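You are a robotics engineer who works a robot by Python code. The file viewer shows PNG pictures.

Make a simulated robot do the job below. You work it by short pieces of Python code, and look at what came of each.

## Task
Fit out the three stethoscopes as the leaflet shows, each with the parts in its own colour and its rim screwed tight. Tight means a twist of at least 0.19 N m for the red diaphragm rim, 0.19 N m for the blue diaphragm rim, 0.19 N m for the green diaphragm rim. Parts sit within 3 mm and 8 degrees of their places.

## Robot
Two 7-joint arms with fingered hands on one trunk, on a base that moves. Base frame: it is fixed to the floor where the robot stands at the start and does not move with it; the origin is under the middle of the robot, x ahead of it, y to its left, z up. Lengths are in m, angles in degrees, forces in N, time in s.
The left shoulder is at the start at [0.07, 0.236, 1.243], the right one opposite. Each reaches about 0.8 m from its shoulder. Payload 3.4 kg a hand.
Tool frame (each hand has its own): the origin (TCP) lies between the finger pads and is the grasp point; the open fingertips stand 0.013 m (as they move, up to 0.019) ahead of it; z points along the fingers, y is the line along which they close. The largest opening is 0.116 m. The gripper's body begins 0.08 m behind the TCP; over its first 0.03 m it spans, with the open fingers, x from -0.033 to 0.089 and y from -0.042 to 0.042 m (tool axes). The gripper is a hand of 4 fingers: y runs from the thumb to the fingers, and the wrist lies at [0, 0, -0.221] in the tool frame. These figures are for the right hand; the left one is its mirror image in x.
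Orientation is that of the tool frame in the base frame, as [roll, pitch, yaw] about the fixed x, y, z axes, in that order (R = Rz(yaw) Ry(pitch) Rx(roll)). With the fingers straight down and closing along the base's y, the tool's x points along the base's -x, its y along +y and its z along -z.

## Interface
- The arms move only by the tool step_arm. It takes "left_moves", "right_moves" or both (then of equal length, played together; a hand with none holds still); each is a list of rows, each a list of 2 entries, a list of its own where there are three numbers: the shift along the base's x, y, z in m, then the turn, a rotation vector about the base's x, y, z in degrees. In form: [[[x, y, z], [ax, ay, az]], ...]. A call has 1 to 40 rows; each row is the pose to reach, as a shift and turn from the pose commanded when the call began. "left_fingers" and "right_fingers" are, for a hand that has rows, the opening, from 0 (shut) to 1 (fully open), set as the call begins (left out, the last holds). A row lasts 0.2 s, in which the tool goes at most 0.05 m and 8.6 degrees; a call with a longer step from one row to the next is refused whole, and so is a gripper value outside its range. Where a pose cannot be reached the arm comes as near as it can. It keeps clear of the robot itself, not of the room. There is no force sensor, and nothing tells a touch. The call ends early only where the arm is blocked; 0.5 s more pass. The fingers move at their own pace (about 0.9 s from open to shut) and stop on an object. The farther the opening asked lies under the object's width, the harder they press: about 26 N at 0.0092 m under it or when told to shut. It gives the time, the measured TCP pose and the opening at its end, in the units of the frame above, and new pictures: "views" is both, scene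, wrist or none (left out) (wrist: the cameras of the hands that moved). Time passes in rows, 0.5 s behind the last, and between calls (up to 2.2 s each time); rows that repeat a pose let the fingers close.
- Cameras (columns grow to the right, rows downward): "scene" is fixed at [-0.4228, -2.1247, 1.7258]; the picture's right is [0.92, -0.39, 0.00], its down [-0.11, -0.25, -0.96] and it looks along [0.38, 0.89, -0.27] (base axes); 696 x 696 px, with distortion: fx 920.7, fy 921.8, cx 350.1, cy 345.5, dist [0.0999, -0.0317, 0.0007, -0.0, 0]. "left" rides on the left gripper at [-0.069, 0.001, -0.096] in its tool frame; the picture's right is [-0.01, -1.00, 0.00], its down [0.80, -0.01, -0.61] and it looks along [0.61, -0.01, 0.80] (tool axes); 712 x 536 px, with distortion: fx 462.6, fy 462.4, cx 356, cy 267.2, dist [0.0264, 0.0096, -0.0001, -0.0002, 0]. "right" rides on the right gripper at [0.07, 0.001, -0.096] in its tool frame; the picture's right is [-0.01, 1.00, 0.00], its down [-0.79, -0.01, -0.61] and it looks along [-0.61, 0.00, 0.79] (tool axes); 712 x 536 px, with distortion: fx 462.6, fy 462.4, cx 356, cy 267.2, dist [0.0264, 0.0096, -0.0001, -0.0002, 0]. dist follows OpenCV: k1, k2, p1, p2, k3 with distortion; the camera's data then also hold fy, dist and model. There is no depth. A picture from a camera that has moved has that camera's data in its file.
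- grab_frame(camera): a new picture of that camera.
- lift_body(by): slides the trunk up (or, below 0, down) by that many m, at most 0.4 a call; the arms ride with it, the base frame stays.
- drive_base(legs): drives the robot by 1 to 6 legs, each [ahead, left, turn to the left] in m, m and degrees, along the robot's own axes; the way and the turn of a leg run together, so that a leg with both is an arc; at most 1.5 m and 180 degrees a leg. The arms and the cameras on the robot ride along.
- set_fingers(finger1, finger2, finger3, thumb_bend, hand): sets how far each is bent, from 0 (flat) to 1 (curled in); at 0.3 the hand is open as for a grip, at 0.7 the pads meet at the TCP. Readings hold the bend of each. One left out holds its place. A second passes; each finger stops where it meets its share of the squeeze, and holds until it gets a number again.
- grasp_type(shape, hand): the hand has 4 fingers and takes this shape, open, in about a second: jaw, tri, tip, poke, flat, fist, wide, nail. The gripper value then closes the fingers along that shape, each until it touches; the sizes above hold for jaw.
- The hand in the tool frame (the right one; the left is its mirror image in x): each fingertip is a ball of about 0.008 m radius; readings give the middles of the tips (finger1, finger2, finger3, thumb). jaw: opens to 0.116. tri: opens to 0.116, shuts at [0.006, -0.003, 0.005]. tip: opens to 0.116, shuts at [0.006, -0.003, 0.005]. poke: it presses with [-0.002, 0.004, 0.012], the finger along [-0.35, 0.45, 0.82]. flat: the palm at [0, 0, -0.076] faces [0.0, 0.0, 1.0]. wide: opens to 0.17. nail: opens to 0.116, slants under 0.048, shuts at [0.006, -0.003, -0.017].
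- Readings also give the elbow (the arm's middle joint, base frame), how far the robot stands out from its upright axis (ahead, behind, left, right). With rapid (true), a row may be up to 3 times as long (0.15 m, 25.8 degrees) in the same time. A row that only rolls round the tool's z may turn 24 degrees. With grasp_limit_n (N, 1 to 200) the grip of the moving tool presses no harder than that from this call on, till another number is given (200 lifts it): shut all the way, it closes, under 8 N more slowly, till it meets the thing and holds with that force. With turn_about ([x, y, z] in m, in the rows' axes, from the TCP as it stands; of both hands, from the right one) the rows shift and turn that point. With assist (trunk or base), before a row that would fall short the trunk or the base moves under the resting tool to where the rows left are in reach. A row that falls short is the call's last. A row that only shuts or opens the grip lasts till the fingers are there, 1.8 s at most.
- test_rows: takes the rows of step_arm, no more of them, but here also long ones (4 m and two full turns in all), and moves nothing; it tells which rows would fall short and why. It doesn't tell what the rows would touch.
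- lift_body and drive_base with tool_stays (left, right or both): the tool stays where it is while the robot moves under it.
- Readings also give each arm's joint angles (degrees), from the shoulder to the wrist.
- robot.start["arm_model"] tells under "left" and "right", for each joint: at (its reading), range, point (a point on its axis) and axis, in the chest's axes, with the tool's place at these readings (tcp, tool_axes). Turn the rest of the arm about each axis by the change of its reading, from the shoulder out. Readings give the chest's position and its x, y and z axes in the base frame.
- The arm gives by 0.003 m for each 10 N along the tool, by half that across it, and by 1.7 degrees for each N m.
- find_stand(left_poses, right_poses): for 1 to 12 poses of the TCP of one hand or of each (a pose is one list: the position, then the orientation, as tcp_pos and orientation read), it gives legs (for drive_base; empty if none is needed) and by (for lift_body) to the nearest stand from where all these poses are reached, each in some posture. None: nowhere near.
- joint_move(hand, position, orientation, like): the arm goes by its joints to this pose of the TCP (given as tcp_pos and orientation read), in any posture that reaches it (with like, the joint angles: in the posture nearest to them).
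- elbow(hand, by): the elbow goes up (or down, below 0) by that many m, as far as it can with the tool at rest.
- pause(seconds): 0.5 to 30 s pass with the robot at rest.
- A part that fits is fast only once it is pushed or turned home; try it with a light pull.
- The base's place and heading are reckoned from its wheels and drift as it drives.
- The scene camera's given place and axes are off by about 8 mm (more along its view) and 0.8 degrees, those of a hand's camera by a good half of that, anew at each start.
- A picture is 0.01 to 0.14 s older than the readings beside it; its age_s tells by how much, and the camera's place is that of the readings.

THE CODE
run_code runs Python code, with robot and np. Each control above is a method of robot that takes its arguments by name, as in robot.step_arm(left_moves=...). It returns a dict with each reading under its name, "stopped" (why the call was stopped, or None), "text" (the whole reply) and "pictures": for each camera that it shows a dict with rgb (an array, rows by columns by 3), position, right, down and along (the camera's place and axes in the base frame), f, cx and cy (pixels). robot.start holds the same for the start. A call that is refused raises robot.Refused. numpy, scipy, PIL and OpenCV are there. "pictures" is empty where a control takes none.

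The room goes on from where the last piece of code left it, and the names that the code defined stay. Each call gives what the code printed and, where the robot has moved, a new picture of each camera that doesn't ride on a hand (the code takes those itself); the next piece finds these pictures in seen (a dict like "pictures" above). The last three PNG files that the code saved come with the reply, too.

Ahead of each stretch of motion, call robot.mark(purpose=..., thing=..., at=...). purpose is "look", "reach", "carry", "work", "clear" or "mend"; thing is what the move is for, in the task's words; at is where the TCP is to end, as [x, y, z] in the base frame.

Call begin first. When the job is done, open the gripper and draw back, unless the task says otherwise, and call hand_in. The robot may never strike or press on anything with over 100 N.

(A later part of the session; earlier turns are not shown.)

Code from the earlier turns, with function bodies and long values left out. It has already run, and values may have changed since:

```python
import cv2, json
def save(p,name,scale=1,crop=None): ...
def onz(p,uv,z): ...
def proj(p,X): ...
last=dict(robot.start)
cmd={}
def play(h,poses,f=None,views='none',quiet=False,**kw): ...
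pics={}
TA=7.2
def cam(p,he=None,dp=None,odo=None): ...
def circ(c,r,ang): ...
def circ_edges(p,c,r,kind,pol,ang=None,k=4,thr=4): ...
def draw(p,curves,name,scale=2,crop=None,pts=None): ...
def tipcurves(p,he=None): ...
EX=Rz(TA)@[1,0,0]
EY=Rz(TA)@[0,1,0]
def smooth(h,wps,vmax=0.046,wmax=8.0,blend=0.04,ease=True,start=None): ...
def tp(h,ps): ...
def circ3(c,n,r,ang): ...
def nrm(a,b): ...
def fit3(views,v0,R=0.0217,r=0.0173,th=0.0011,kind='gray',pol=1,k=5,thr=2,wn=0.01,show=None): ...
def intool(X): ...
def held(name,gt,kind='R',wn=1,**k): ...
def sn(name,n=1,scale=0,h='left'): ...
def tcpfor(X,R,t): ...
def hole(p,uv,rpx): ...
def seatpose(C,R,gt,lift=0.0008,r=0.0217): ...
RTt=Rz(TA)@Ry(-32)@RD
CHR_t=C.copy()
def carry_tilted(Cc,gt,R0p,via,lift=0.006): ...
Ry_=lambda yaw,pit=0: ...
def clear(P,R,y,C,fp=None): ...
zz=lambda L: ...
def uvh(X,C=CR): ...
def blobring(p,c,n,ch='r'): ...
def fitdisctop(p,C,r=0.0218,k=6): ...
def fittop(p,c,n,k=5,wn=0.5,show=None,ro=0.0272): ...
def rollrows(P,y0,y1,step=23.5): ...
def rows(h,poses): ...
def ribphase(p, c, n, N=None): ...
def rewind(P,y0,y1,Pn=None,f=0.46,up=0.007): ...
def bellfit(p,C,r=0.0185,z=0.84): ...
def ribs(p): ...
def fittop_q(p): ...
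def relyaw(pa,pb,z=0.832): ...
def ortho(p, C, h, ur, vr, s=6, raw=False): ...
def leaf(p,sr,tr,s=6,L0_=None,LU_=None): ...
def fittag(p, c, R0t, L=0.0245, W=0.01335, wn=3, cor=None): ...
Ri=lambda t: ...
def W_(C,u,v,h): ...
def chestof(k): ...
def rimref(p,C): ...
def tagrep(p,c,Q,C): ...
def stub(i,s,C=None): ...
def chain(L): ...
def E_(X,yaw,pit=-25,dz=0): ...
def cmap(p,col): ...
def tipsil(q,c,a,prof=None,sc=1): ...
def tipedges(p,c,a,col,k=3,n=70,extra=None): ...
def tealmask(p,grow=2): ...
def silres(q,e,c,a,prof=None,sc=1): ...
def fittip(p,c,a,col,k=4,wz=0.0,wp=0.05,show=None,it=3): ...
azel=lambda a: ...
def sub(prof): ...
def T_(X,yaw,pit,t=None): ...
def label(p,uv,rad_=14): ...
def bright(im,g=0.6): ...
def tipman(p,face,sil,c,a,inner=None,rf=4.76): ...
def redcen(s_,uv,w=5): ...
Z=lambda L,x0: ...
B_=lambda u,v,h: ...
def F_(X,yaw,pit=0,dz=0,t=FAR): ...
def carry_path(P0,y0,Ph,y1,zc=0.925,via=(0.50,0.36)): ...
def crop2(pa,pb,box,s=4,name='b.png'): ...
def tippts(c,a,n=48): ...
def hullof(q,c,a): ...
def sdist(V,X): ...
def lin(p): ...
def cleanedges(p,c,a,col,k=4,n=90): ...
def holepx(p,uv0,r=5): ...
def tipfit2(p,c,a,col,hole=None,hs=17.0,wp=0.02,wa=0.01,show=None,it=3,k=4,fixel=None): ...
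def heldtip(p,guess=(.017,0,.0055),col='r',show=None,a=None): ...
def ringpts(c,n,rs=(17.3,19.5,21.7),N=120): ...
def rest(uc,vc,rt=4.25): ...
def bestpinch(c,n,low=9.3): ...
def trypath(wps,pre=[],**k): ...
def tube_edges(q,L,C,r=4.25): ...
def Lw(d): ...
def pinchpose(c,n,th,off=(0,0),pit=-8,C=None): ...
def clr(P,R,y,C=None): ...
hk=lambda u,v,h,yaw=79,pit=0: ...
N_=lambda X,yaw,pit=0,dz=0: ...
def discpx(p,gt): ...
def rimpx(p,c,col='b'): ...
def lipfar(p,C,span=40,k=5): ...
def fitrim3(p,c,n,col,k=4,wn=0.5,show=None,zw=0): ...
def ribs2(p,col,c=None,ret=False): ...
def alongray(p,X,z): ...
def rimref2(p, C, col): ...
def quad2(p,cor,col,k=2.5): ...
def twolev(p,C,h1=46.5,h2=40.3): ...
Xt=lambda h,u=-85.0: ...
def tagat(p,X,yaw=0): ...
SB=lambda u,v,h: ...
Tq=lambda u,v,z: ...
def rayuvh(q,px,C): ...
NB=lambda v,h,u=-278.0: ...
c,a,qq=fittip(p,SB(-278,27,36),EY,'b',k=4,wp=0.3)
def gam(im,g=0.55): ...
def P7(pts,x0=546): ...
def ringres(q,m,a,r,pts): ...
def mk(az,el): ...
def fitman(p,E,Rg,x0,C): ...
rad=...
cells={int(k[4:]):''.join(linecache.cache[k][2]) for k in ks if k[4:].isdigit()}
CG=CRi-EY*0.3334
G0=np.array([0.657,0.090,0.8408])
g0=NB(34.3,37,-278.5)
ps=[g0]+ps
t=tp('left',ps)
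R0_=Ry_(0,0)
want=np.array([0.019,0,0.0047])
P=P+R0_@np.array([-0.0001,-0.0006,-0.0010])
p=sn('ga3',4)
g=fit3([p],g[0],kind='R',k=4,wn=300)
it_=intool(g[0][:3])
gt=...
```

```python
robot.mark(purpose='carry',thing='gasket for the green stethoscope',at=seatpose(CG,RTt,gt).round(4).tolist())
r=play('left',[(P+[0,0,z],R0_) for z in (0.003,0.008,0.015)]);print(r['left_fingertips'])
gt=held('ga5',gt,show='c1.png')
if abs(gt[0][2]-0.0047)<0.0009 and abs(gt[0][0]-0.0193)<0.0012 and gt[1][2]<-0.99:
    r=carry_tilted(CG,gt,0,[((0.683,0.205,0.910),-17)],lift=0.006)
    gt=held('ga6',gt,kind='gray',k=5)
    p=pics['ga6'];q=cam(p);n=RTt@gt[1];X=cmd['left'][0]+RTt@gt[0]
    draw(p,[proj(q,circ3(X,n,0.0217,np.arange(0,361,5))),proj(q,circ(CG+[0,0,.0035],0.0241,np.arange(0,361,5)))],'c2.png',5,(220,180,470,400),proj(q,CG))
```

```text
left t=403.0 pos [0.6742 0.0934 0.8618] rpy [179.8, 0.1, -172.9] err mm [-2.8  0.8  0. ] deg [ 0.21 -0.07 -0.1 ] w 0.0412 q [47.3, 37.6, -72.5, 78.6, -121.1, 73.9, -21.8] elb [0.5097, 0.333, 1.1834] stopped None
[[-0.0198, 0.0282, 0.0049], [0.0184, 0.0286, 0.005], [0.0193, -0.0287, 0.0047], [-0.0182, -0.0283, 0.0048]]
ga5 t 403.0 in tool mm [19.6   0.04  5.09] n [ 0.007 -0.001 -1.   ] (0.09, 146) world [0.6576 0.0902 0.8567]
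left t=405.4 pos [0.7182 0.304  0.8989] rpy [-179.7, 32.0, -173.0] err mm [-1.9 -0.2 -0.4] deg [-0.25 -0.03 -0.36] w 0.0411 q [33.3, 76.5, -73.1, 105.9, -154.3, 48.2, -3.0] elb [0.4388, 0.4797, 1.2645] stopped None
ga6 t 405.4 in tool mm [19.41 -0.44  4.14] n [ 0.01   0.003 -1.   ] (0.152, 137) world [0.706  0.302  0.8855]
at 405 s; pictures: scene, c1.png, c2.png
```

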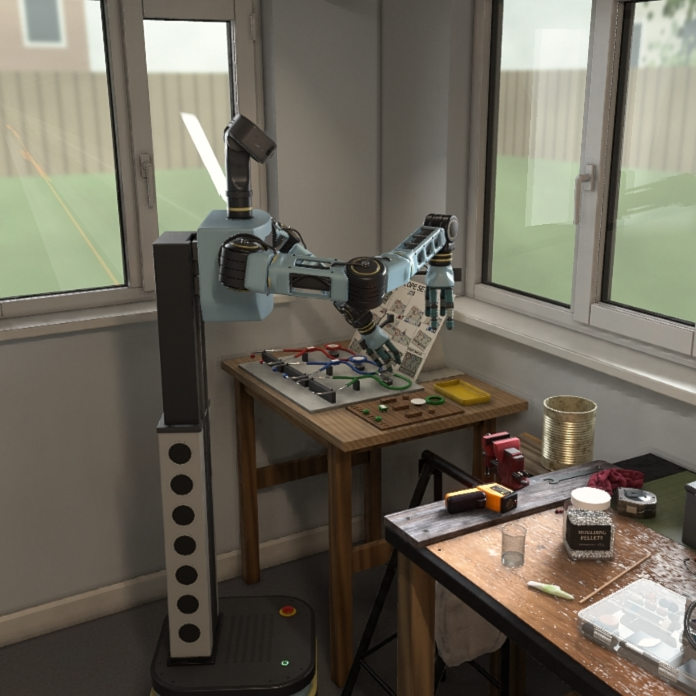

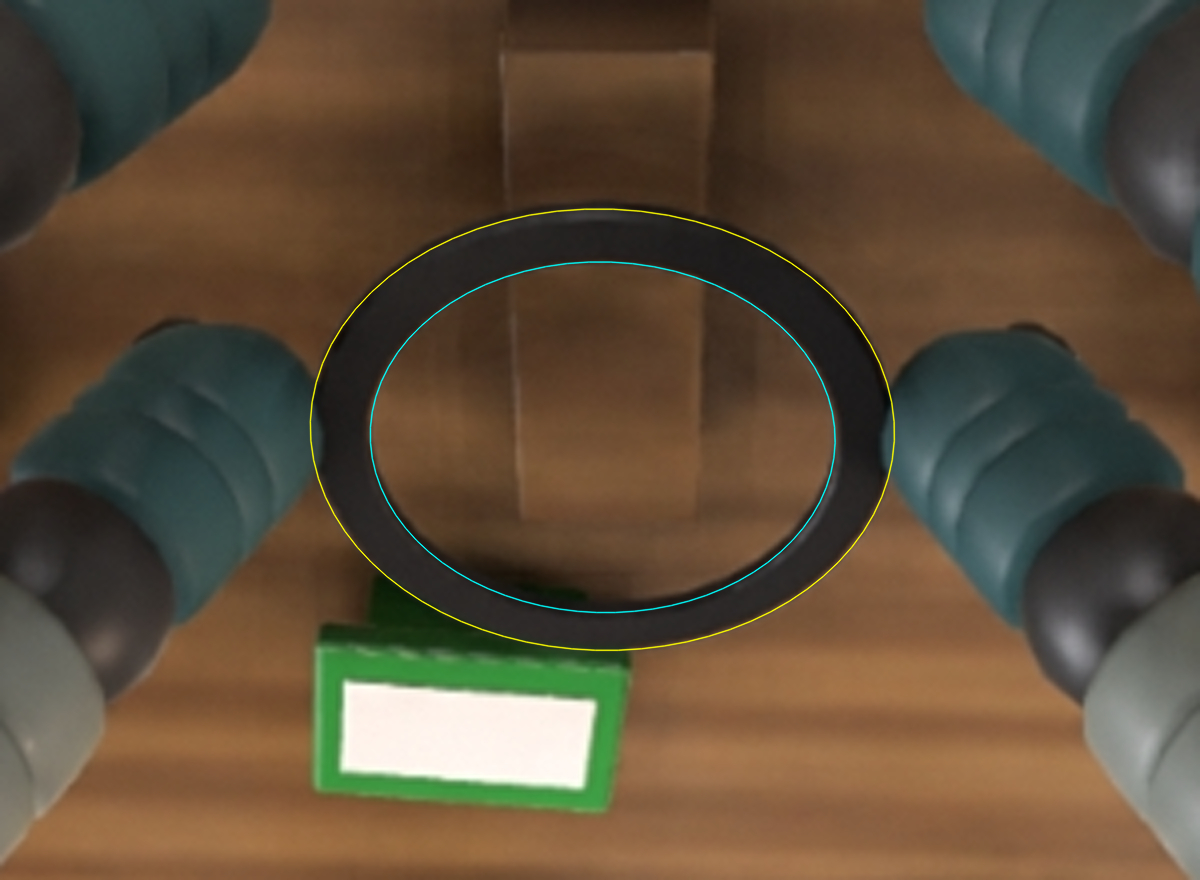

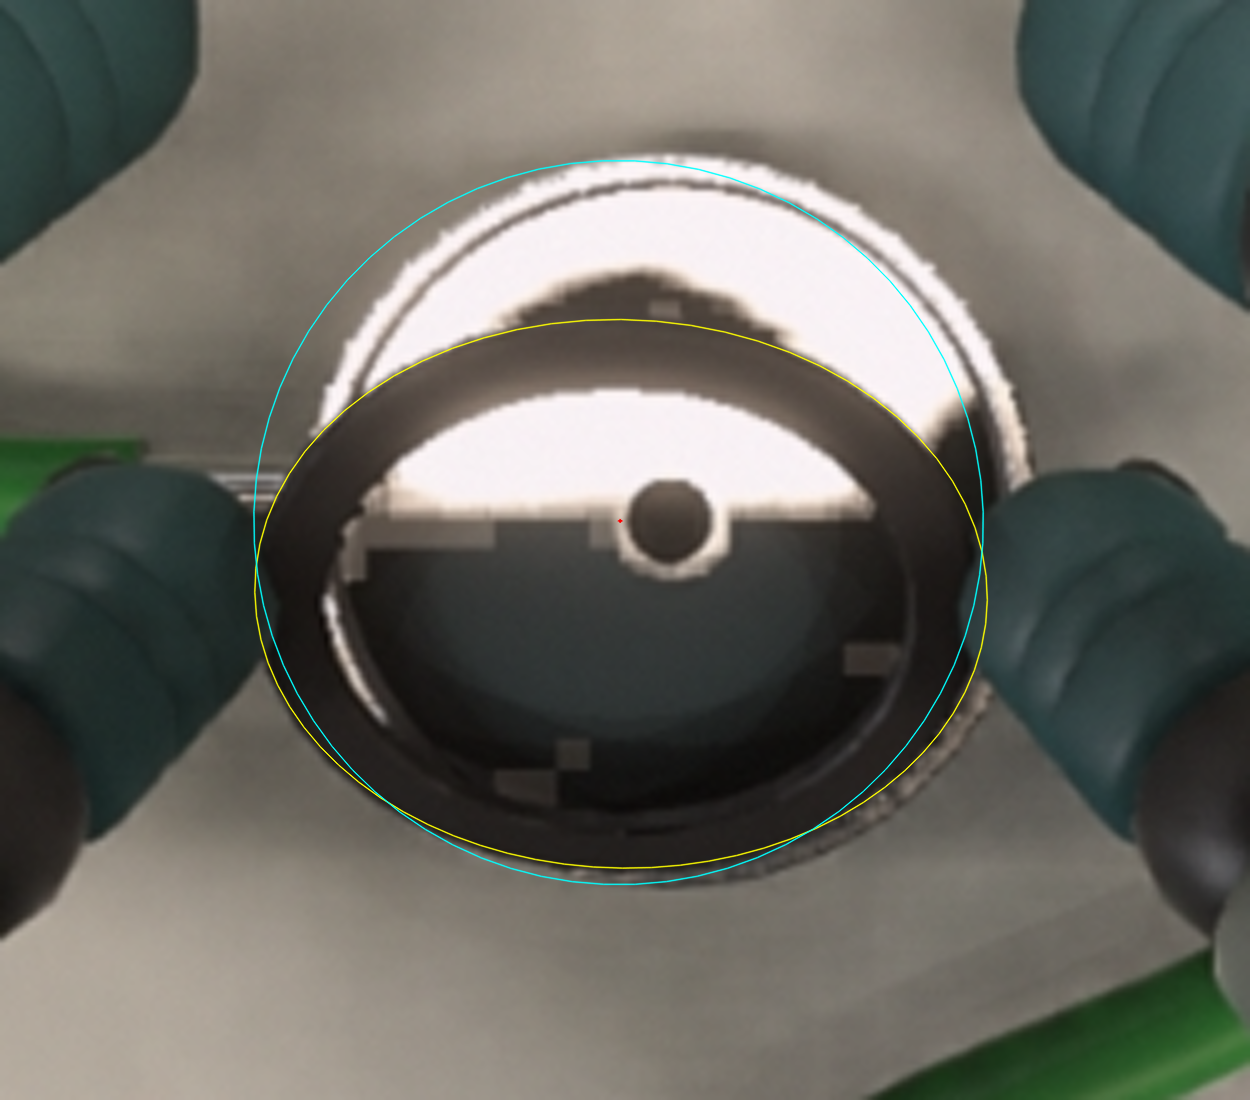

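```python
p=pics['ga6'];q=cam(p)
h_,d_=hole(p,(220+670/5-.4,180+521/5-.4),8.5);print(h_,d_)
for z in (0.8645,0.8655,0.8665,0.8675):
    c=onz(q,h_,z)
    e=circ_edges(q,c+[0,0,0.0035],0.0241,'gray',-1,np.r_[np.arange(-75,60,3)]+TA,3,6)
    e2=circ_edges(q,c+[0,0,0.0035],0.0241,'gray',0,np.r_[np.arange(190,235,2)]+TA,3,2)
    print(z,c,uvh(c,CG),len(e),np.median(rad(q,e,c,z+0.0035)),len(e2),np.median(rad(q,e2,c,z+0.0035)) if len(e2) else 0)
for k_,C_ in (('r3',CHR_t),('r4',CHR_t)):
    pp=pics[k_];qq=cam(pp);hh,dd=hole(pp,proj(qq,C_)[0],9);c=onz(qq,hh,0.8665);e=circ_edges(qq,c+[0,0,0.0035],0.0241,'gray',-1,np.arange(-70,40,3),3,2);print(k_,np.median(rad(qq,e,c,0.87)),dd/462.6*((c-qq['position'])@qq['along'])*1e3)
c=onz(q,h_,0.8665);print(d_/462.6*((c-q['position'])@q['along'])*1e3)
save(np.hstack([gam(cv2.resize(pics[k]['rgb'][225:375,255:440],None,fx=3.5,fy=3.5,interpolation=cv2.INTER_CUBIC),0.5) for k in ['ga5','ga6']]),'a.png')
```

```text
[353.4425 283.6733] 17.03314208984375
Traceback (most recent call last):
  File "code336", line 7, in <module>
    print(z,c,uvh(c,CG),len(e),np.median(rad(q,e,c,z+0.0035)),len(e2),np.median(rad(q,e2,c,z+0.0035)) if len(e2) else 0)
                                         ~~~^^^^^^^^^^^^^^^^
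TypeError: 'numpy.float64' object is not callable
at 405 s; pictures: none, as the robot has not moved
```

```python
import ast
def restore(name):
    for n in sorted(cells,reverse=True):
        try: tree=ast.parse(cells[n])
        except Exception: continue
        for node in tree.body:
            if isinstance(node,ast.FunctionDef) and node.name==name:
                s_=ast.get_source_segment(cells[n],node);exec(s_,globals());print('restored',name,n);return s_
print(restore('rad'))
# any other helper functions overwritten?
defs=set()
for n,s_ in cells.items():
    try: defs|={x.name for x in ast.parse(s_).body if isinstance(x,ast.FunctionDef)}
    except Exception: pass
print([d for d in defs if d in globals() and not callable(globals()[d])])
p=pics['ga6'];q=cam(p)
for z in (0.8645,0.8655,0.8665,0.8675):
    c=onz(q,h_,z)
    e=circ_edges(q,c+[0,0,0.0035],0.0241,'gray',-1,np.r_[np.arange(-75,60,3)]+TA,3,6)
    print(z,c,uvh(c,CG),len(e),np.median(rad(q,e,c,z+0.0035)))
for k_,C_ in (('r3',CHR_t),('r4',CHR_t)):
    pp=pics[k_];qq=cam(pp);hh,dd=hole(pp,proj(qq,C_)[0],9);c=onz(qq,hh,0.8665);e=circ_edges(qq,c+[0,0,0.0035],0.0241,'gray',-1,np.arange(-70,40,3),3,2);print(k_,np.median(rad(qq,e,c,0.87)),dd/462.6*((c-qq['position'])@qq['along'])*1e3)
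c=onz(q,h_,0.8665);print(d_/462.6*((c-q['position'])@q['along'])*1e3)
save(np.hstack([gam(cv2.resize(pics[k]['rgb'][225:375,255:440],None,fx=3.5,fy=3.5,interpolation=cv2.INTER_CUBIC),0.5) for k in ['ga5','ga6']]),'a.png')
```

```text
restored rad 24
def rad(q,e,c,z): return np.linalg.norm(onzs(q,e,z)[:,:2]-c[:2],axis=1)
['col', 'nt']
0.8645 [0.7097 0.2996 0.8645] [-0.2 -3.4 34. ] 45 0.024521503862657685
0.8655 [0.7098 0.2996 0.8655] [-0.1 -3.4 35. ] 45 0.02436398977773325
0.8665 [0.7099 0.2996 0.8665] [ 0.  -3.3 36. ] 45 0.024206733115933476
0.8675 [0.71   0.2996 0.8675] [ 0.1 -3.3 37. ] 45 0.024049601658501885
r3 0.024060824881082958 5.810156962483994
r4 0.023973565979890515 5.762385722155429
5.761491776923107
at 405 s; pictures: a.png
```

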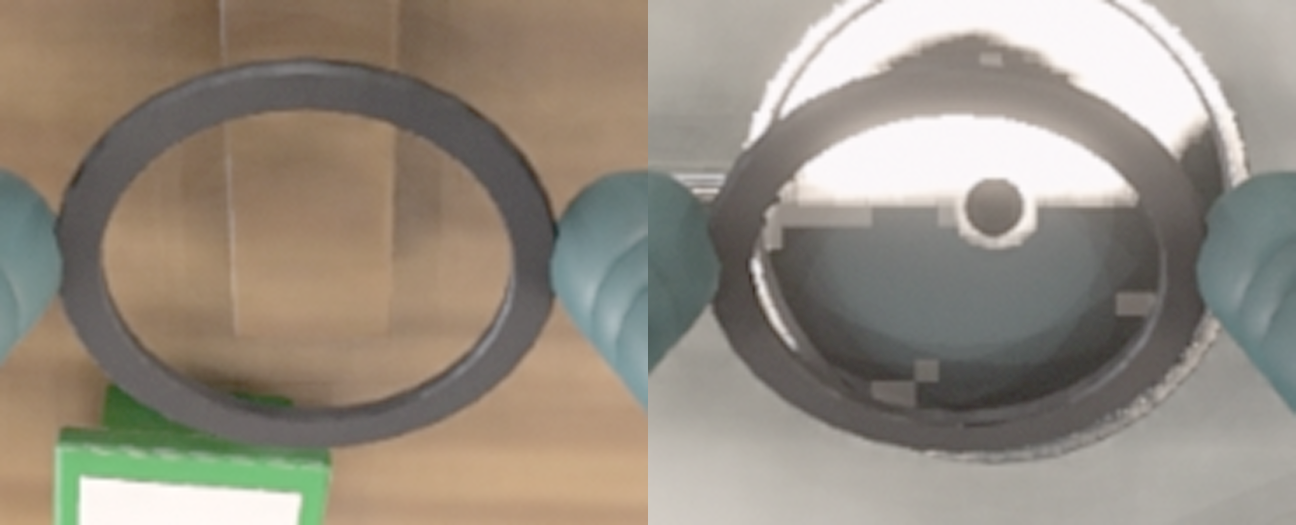

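```python
gt=(np.array([0.0196,-0.0002,0.0047]),np.array([0.008,0,-1.]))
CG=onz(q,h_,0.8667)
Ps=seatpose(CG,RTt,gt,0.0012);print((Ps-cmd['left'][0])*1e3)
r=play('left',[(Ps+[0,0,0.002],RTt),(Ps,RTt)])
def gcheck(name):
    global CG
    p=sn(name,4);q=cam(p)
    h_,d_=hole(p,proj(q,CG)[0],8.8);C2=onz(q,h_,0.8667);print(h_,d_,uvh(C2,CG));CG=C2
    d=seatpose(CG,RTt,gt,0.0012)-cmd['left'][0];print('d',d*1e3)
    n=RTt@gt[1];n=n/np.linalg.norm(n);X=cmd['left'][0]+RTt@gt[0]
    draw(p,[proj(q,circ3(X+n*0.0005,n,0.0217,np.arange(0,361,5))),proj(q,circ(CG+[0,0,.0035],0.0241,np.arange(0,361,5)))],'c1.png',5,(220,180,470,400),proj(q,CG))
    return d
d=gcheck('ga7')
```

```text
[ 0.6297 -3.0502 -4.9097]
left t=406.2 pos [0.7179 0.3023 0.8946] rpy [-179.7, 32.0, -173.0] err mm [-2.8  1.1  0.2] deg [-0.25 -0.03 -0.36] w 0.041 q [33.1, 75.4, -73.2, 104.9, -154.8, 48.2, -2.9] elb [0.4383, 0.48, 1.2622] stopped None
[345.2008 288.8222] 18.828807830810547 [-0.9 -0.4 36. ]
d [-0.8155 -0.5112  0.    ]
at 406 s; pictures: scene, c1.png
```

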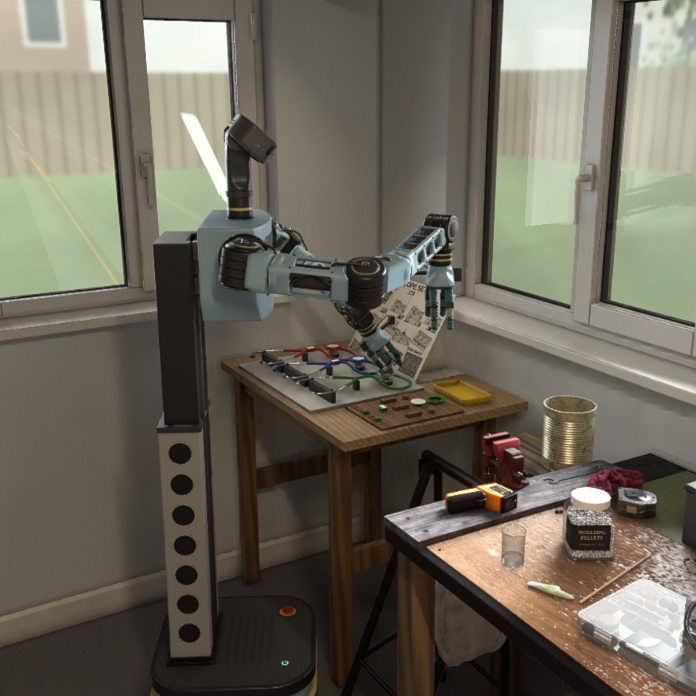

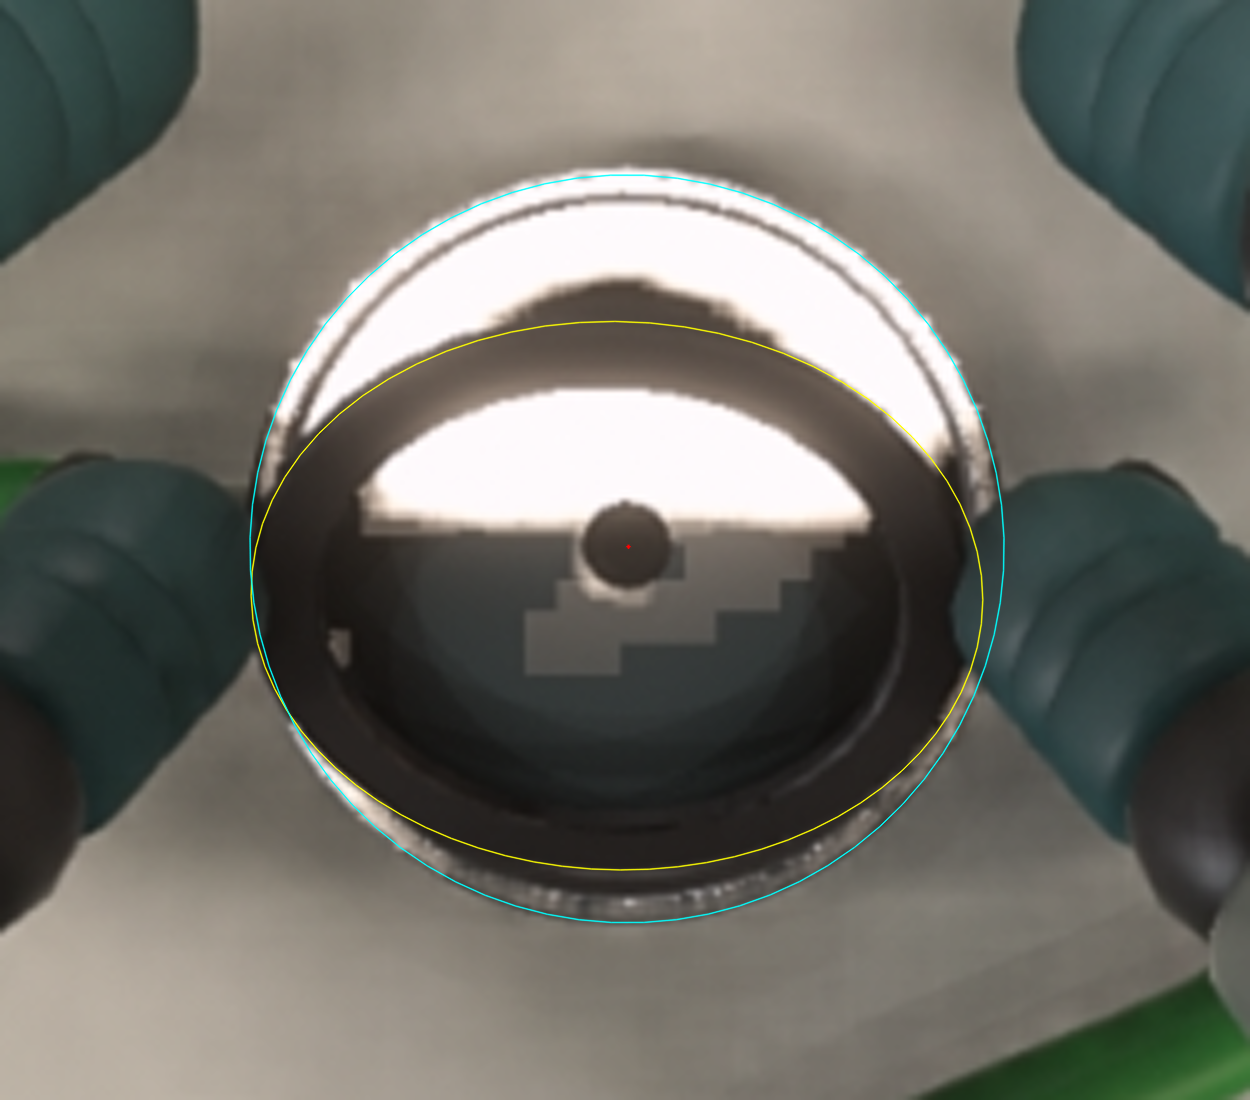

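```python
Ps=Ps+np.array([-0.0005,-0.0010,-0.0001])
r=play('left',[(Ps,RTt)])
gt=(np.array([0.0196,0.0001,0.0047]),gt[1])
d=gcheck('ga8')
if np.linalg.norm(d[:2])<0.00075:
    robot.mark(purpose='clear',thing='gasket for the green stethoscope',at=Ps.round(4).tolist())
    r=play('left',[(Ps,RTt)],f=0.47)
    p=sn('ga9',4);save(p,'c2.png',5,(220,180,470,400))
```

```text
left t=406.8 pos [0.7177 0.2995 0.8933] rpy [-179.7, 32.0, -173.0] err mm [-2.5 -0.7 -1. ] deg [-0.25 -0.03 -0.36] w 0.041 q [33.1, 75.2, -73.1, 105.0, -154.9, 48.5, -2.7] elb [0.437, 0.4795, 1.2582] stopped None
[341.3414 285.988 ] 17.646364212036133 [ 0.3  0.3 36. ]
d [-0.0035  0.5636  0.1   ]
left t=407.6 pos [0.7175 0.2992 0.8932] rpy [-179.7, 32.0, -173.0] err mm [-2.7 -1.  -1.1] deg [-0.25 -0.03 -0.36] w 0.0543 q [33.1, 75.2, -73.1, 105.0, -154.9, 48.5, -2.7] elb [0.437, 0.4795, 1.2582] stopped None
at 408 s; pictures: scene, c1.png, c2.png
```

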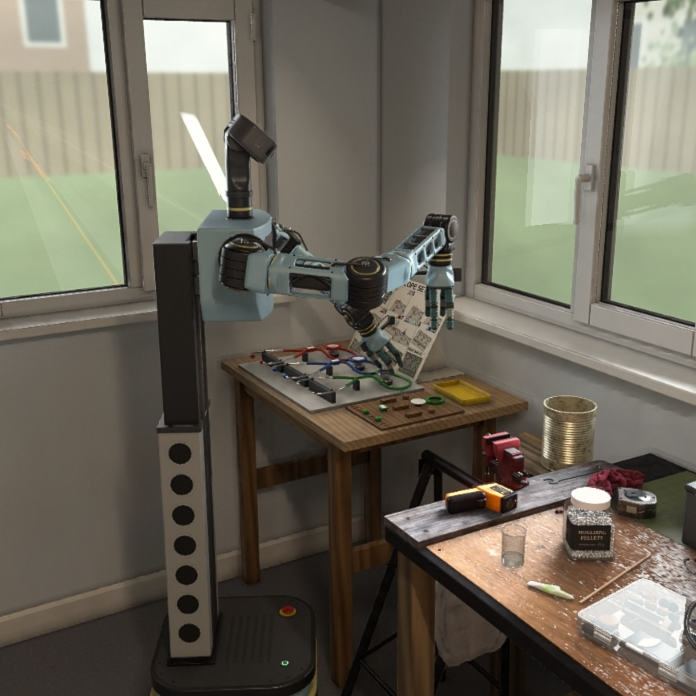

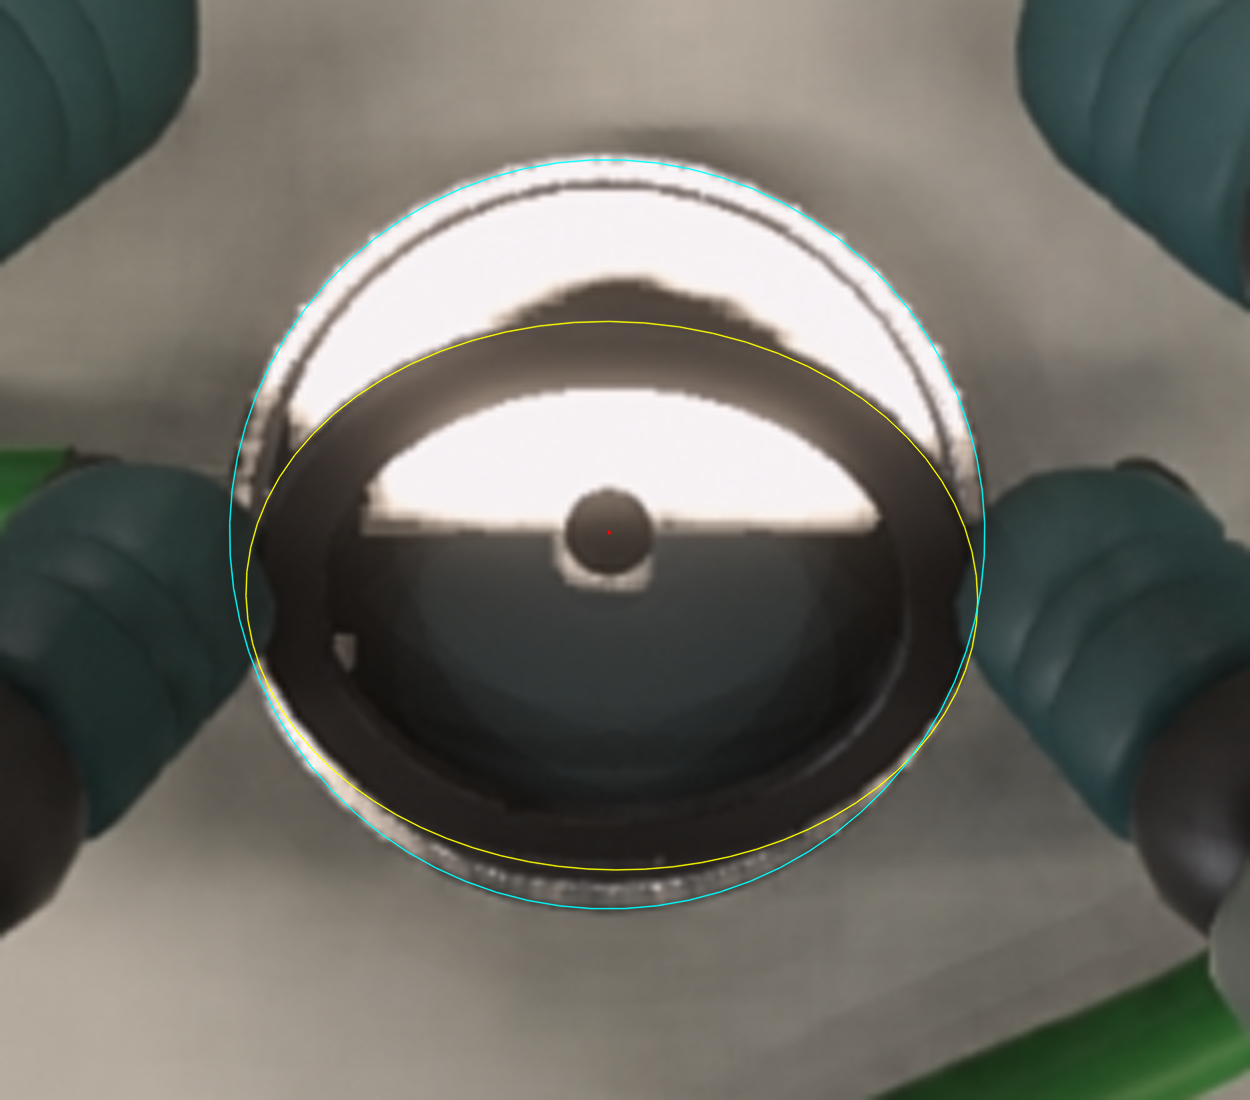

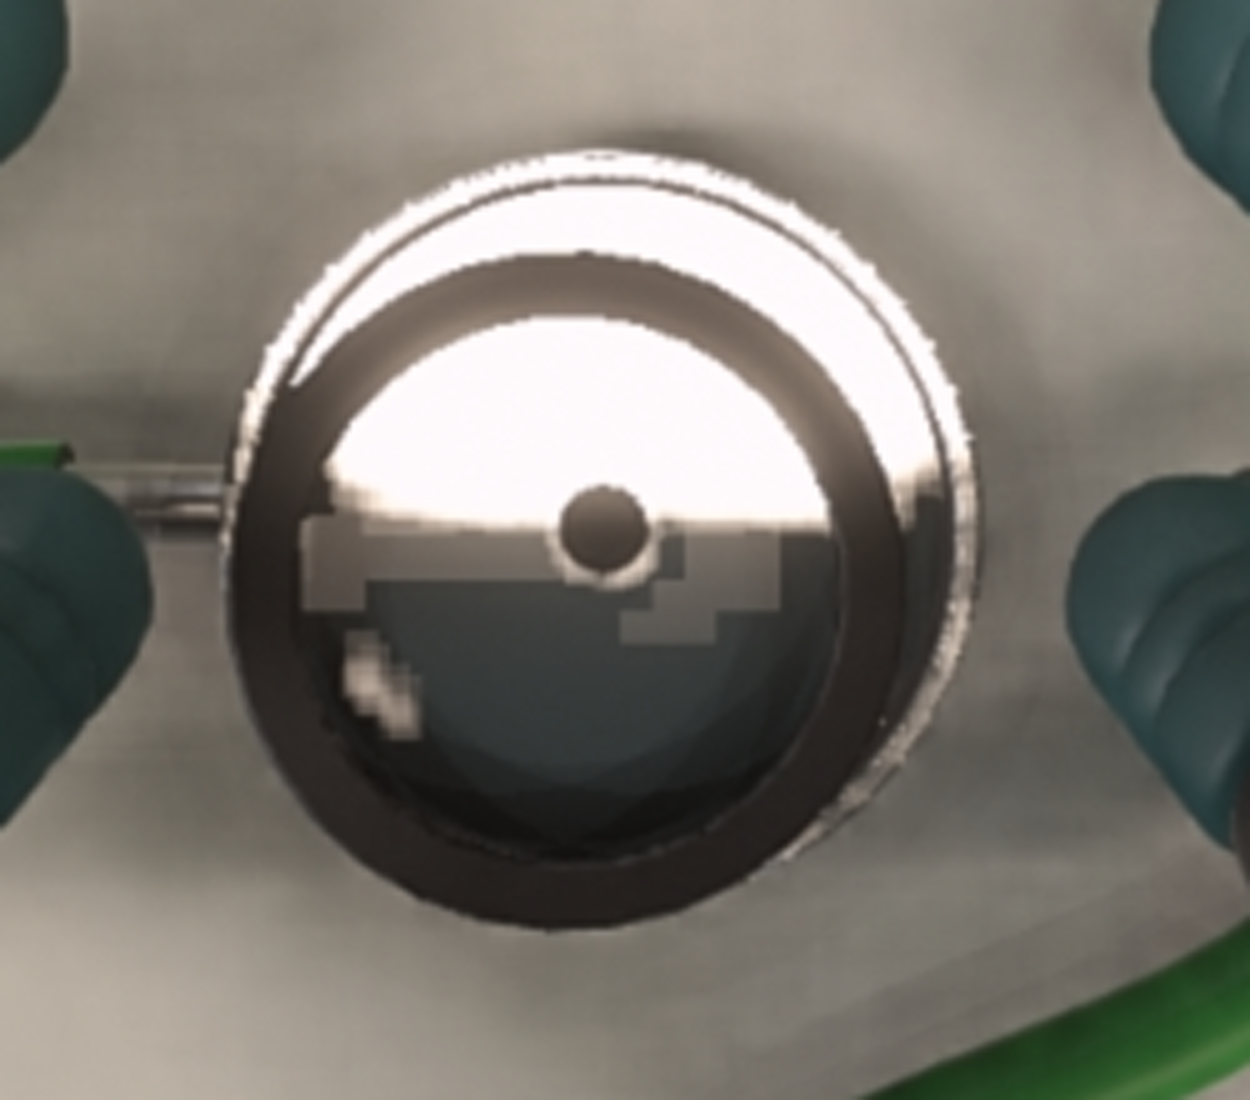

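```python
p=sn('ga10',4);q=cam(p)
h_,d_=hole(p,(220+604/5-.4,180+528/5-.4),8.8);CG=onz(q,h_,0.8672);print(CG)
c0=onz(q,(220+567/5-.4,180+592/5-.4),0.869)
g=fit3([p],np.r_[c0,0,0],kind='gray',k=4,wn=1,show='c1.png');nn=nrm(*g[0][3:]);print(uvh(g[0][:3],CG),nn@EX,nn@EY,g[1:])
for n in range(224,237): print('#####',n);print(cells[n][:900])
```

```text
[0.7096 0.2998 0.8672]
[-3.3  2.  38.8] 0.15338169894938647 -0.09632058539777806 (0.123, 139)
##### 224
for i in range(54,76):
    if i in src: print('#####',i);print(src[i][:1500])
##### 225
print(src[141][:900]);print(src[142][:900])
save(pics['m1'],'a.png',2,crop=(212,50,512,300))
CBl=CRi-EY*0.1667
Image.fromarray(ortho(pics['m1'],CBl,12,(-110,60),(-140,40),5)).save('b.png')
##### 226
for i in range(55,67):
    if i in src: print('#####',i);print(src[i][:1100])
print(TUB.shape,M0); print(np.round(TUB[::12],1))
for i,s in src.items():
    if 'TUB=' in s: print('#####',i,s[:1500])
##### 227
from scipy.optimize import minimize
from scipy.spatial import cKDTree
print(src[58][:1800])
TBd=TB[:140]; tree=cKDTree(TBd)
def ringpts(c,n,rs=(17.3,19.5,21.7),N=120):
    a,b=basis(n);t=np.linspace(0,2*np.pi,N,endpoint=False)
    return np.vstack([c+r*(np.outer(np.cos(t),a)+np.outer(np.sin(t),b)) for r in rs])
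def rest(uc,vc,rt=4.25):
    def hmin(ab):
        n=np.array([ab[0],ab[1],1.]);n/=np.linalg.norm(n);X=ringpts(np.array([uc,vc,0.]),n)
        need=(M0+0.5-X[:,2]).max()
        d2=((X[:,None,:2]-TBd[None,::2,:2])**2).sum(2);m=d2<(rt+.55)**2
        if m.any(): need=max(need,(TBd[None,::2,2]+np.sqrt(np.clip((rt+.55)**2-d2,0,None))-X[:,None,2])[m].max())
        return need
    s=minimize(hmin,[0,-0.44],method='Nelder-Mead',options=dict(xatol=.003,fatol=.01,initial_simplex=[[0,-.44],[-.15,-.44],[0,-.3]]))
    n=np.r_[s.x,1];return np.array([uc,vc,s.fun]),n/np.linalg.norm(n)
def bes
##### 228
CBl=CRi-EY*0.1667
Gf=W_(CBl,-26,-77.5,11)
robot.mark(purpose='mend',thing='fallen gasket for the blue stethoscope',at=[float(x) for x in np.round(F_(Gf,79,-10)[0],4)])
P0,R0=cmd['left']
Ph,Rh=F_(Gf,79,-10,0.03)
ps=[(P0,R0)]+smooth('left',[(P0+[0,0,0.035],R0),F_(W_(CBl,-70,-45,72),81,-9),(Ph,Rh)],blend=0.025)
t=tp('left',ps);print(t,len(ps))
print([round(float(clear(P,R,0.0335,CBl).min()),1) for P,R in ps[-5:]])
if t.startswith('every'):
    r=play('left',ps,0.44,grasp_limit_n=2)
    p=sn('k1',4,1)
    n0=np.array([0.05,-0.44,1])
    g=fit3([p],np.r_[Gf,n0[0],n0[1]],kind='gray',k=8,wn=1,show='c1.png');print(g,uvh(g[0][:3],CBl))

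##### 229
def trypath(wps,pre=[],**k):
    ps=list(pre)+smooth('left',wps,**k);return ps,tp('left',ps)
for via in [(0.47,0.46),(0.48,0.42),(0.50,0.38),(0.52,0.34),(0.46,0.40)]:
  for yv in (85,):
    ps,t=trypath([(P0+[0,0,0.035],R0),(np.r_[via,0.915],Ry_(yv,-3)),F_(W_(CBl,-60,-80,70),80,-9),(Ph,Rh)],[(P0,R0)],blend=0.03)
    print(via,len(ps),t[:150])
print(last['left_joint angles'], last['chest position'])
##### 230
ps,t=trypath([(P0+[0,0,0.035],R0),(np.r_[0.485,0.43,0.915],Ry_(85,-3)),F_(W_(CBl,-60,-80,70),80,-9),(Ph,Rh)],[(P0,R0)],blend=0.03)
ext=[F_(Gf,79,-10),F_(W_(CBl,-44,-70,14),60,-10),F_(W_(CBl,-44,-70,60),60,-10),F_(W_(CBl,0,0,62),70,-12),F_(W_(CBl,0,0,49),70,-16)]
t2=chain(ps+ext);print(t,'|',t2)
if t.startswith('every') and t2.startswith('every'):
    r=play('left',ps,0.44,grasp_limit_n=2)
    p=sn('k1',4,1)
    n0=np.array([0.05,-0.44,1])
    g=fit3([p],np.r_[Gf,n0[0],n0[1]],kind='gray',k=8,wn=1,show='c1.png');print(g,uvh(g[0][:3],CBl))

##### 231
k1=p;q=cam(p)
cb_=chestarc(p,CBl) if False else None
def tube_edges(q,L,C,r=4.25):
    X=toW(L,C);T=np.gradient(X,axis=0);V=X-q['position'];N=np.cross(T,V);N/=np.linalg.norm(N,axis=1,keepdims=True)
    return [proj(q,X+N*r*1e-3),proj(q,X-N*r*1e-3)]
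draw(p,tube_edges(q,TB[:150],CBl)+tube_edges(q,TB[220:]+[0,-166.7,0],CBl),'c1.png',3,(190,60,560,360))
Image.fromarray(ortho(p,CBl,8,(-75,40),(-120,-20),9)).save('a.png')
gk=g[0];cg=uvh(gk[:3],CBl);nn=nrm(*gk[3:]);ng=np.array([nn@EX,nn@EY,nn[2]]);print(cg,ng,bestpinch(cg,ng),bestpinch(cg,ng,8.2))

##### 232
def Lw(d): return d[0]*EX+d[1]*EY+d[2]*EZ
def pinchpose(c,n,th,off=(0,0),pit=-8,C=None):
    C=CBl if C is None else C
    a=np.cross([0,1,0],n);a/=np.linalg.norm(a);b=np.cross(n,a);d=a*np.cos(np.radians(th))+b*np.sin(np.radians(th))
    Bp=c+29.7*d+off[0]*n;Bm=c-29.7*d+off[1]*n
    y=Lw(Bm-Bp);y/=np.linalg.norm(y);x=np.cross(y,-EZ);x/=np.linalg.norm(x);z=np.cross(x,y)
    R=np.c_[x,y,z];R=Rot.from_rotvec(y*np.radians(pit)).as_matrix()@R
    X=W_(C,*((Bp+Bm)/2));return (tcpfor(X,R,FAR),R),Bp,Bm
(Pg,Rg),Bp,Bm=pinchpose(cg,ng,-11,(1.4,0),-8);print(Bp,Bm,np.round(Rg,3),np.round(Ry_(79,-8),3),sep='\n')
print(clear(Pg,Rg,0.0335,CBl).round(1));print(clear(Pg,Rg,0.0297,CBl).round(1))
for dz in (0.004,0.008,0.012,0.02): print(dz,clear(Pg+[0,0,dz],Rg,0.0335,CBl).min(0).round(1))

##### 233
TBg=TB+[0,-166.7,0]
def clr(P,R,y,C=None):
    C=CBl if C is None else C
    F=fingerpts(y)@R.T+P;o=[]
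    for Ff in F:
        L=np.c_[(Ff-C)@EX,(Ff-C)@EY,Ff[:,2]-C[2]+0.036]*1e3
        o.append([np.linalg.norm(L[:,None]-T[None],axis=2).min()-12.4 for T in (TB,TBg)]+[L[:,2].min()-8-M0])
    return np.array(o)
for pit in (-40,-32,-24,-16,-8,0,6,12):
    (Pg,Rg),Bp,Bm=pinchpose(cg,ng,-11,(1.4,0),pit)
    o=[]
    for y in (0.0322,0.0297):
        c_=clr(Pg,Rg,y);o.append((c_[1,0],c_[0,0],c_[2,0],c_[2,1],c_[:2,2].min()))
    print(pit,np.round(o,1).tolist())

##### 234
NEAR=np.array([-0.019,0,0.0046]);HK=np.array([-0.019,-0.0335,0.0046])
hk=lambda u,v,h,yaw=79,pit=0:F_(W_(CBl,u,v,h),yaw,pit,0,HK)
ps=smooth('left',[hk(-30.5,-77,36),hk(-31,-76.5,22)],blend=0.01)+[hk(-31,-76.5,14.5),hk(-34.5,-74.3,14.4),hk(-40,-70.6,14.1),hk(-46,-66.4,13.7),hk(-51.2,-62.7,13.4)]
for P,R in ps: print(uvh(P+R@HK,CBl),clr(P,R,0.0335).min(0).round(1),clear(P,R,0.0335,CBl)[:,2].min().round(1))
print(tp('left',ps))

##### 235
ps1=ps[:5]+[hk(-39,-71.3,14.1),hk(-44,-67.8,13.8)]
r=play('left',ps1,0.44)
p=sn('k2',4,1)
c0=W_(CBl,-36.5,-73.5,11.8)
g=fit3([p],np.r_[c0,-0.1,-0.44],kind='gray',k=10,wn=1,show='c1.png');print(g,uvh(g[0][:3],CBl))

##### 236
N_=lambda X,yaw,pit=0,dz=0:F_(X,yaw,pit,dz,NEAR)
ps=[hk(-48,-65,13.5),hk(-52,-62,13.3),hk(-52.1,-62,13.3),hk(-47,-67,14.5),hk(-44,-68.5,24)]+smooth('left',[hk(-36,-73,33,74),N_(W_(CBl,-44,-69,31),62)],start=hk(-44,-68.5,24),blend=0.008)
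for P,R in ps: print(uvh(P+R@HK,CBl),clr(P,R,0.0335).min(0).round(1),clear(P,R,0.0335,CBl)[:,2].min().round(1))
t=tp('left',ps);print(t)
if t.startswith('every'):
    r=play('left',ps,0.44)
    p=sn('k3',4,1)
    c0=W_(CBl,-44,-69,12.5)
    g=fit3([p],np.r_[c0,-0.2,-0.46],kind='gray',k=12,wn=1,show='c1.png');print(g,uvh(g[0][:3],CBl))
at 408 s; pictures: c1.png
```

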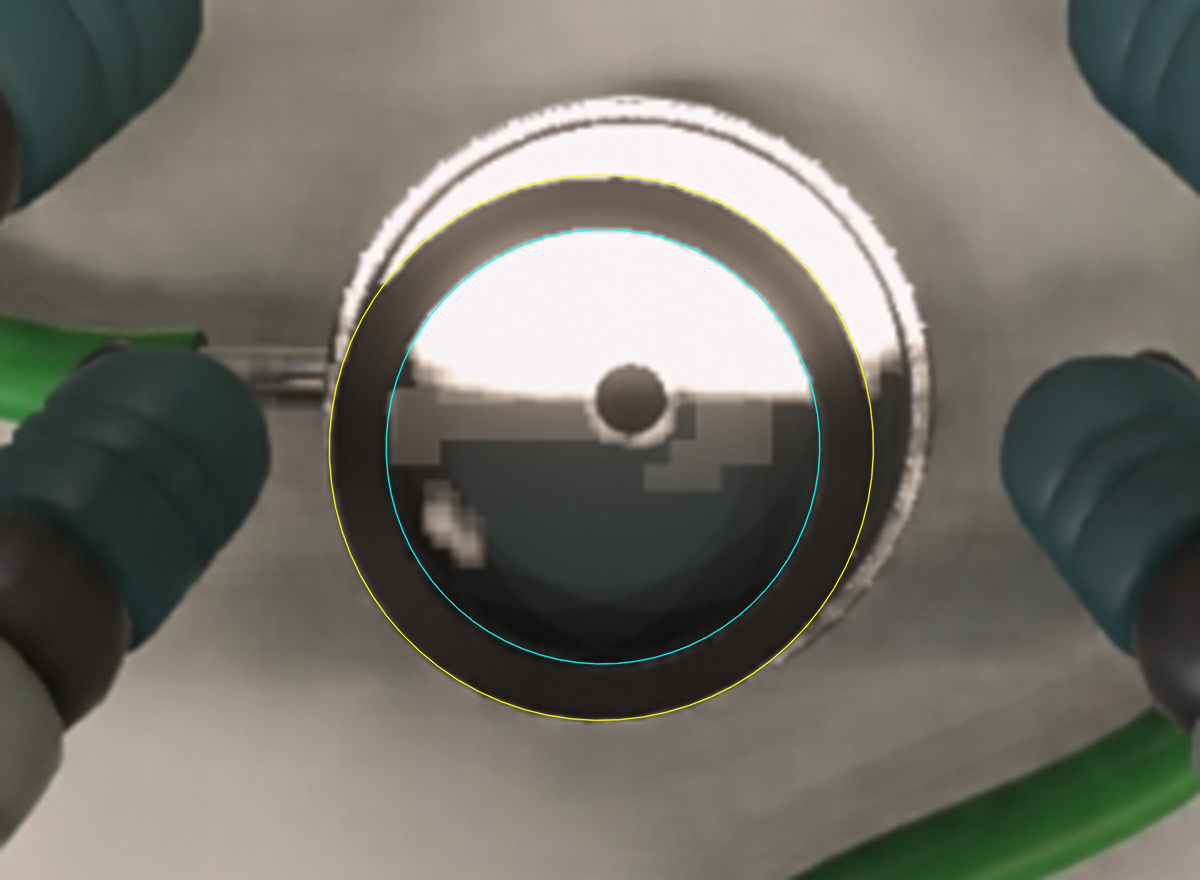

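```python
CG[2]=0.8670
dirn=np.array([-3.3,2.0]);dirn/=np.linalg.norm(dirn)
T2=np.array([0.019,0.0352,0.0046]);print(last['left_fingertips'])
f2=lambda u,v,h:F_(W_(CG,u,v,h),0,-32,0,T2)
print(uvh(cmd['left'][0]+RTt@T2,CG))
ps=[f2(-13,35,50),f2(-25,29,49),f2(*(dirn*36),46.8)]
for P,R in ps: print(clear(P,R,0.0352,CG).min(0).round(1))
robot.mark(purpose='mend',thing='gasket lying on the lip of the green chestpiece',at=f2(*(dirn*27.2),46.6)[0].round(4).tolist())
r=play('left',ps)
p=sn('ga11',4);q=cam(p)
draw(p,[proj(q,circ(CG+[0,0,.0035],0.0241,np.arange(0,361,5)))]+tipcurves(p),'c1.png',4,(160,110,460,380),proj(q,CG))
```

```text
[[-0.0189, 0.0357, 0.0053], [0.0187, 0.0356, 0.0038], [0.019, -0.0352, 0.0038], [-0.0183, -0.0347, 0.0041]]
[-3.2 34.2 49.3]
[14.2 40.2  8.5]
[17.1 39.2  8.7]
[15.8 37.   5.5]
left t=408.7 pos [0.6926 0.2817 0.8922] rpy [-179.9, 32.0, -172.9] err mm [-2.1  0.4  0.4] deg [-0.08 -0.01 -0.15] w 0.0544 q [31.1, 74.7, -73.4, 109.9, -159.4, 52.6, 2.3] elb [0.4357, 0.476, 1.2518] stopped None
at 409 s; pictures: scene, c1.png
```

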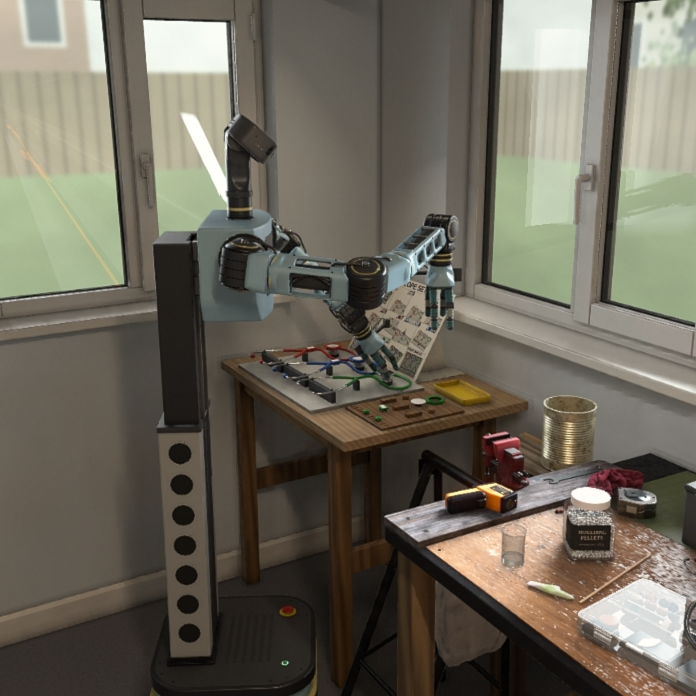

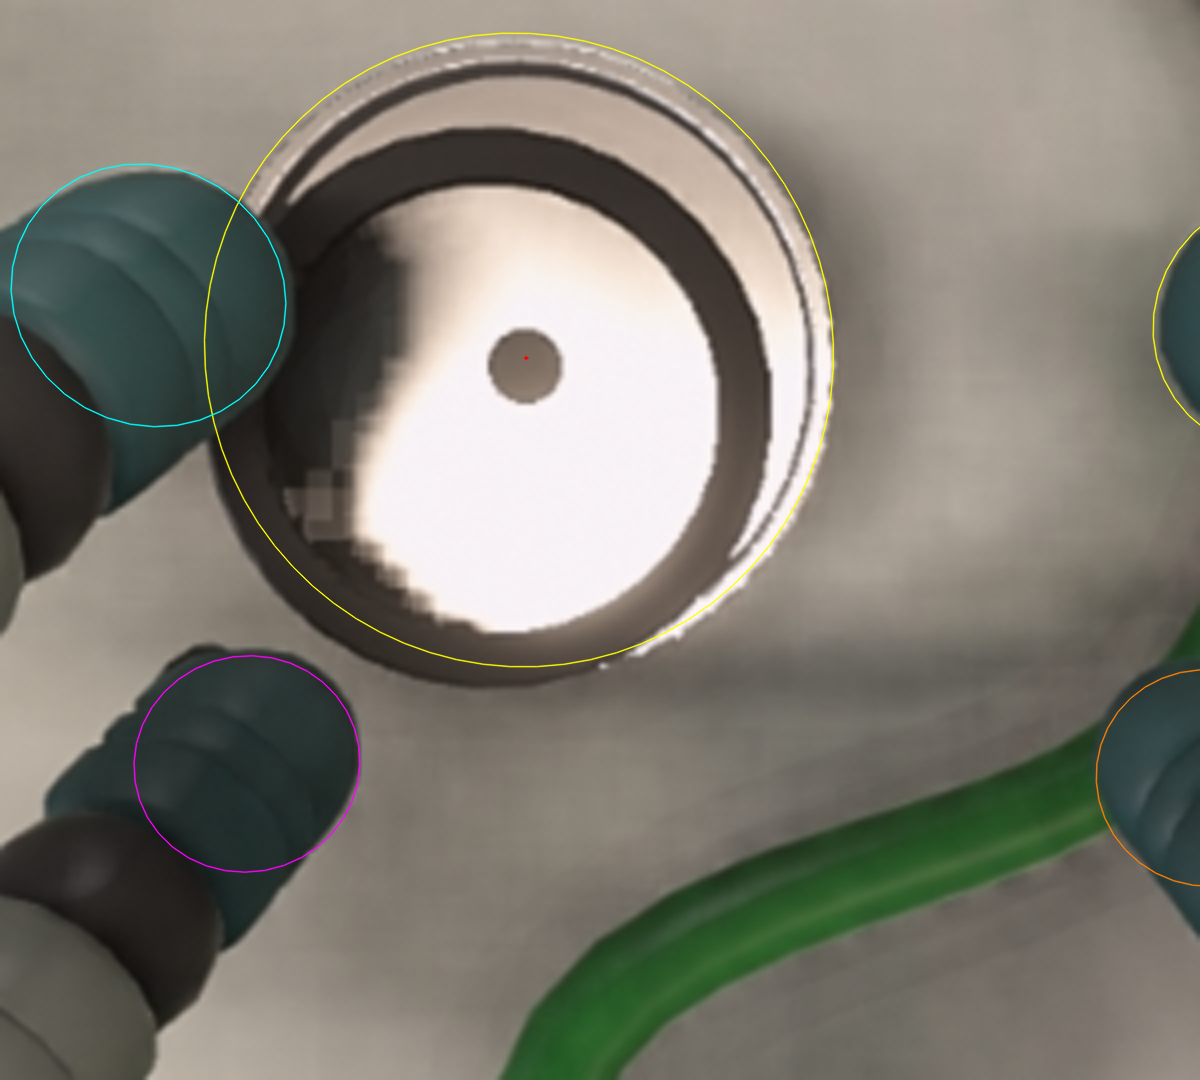

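```python
h_,d_=hole(p,(160+525/4-.4,110+366/4-.4),9.3)
for z in (0.865,0.866,0.867):
    c=onz(q,h_,z);e=circ_edges(q,c+[0,0,0.0035],0.0241,'gray',-1,np.r_[np.arange(-130,-50,3)]+TA,3,6);print(z,uvh(c,CG),len(e),np.median(rad(q,e,c,z+0.0035)))
CG=onz(q,h_,0.8662)
ps=[f2(*(dirn*r_),h) for r_,h in ((33.5,46.4),(31.5,46.3),(29.7,46.4),(28.2,46.6),(27.0,46.9))]
r=play('left',ps)
p=sn('ga12',4);q=cam(p)
draw(p,[proj(q,circ(CG+[0,0,.0035],0.0241,np.arange(0,361,5)))]+tipcurves(p),'c1.png',4,(160,110,460,380),proj(q,CG))
```

```text
0.865 [-0.5  0.3 34. ] 27 0.024407793555394113
0.866 [-0.6  0.2 35. ] 27 0.024243774704900082
0.867 [-0.6  0.1 36. ] 27 0.024080098197296625
left t=410.1 pos [0.6997 0.2788 0.8917] rpy [-179.8, 32.0, -172.9] err mm [-2.6  1.1  0.6] deg [-0.17 -0.02 -0.21] w 0.0544 q [31.7, 73.5, -73.1, 108.5, -158.4, 52.7, 1.0] elb [0.4397, 0.4737, 1.2499] stopped None
at 410 s; pictures: scene, c1.png
```

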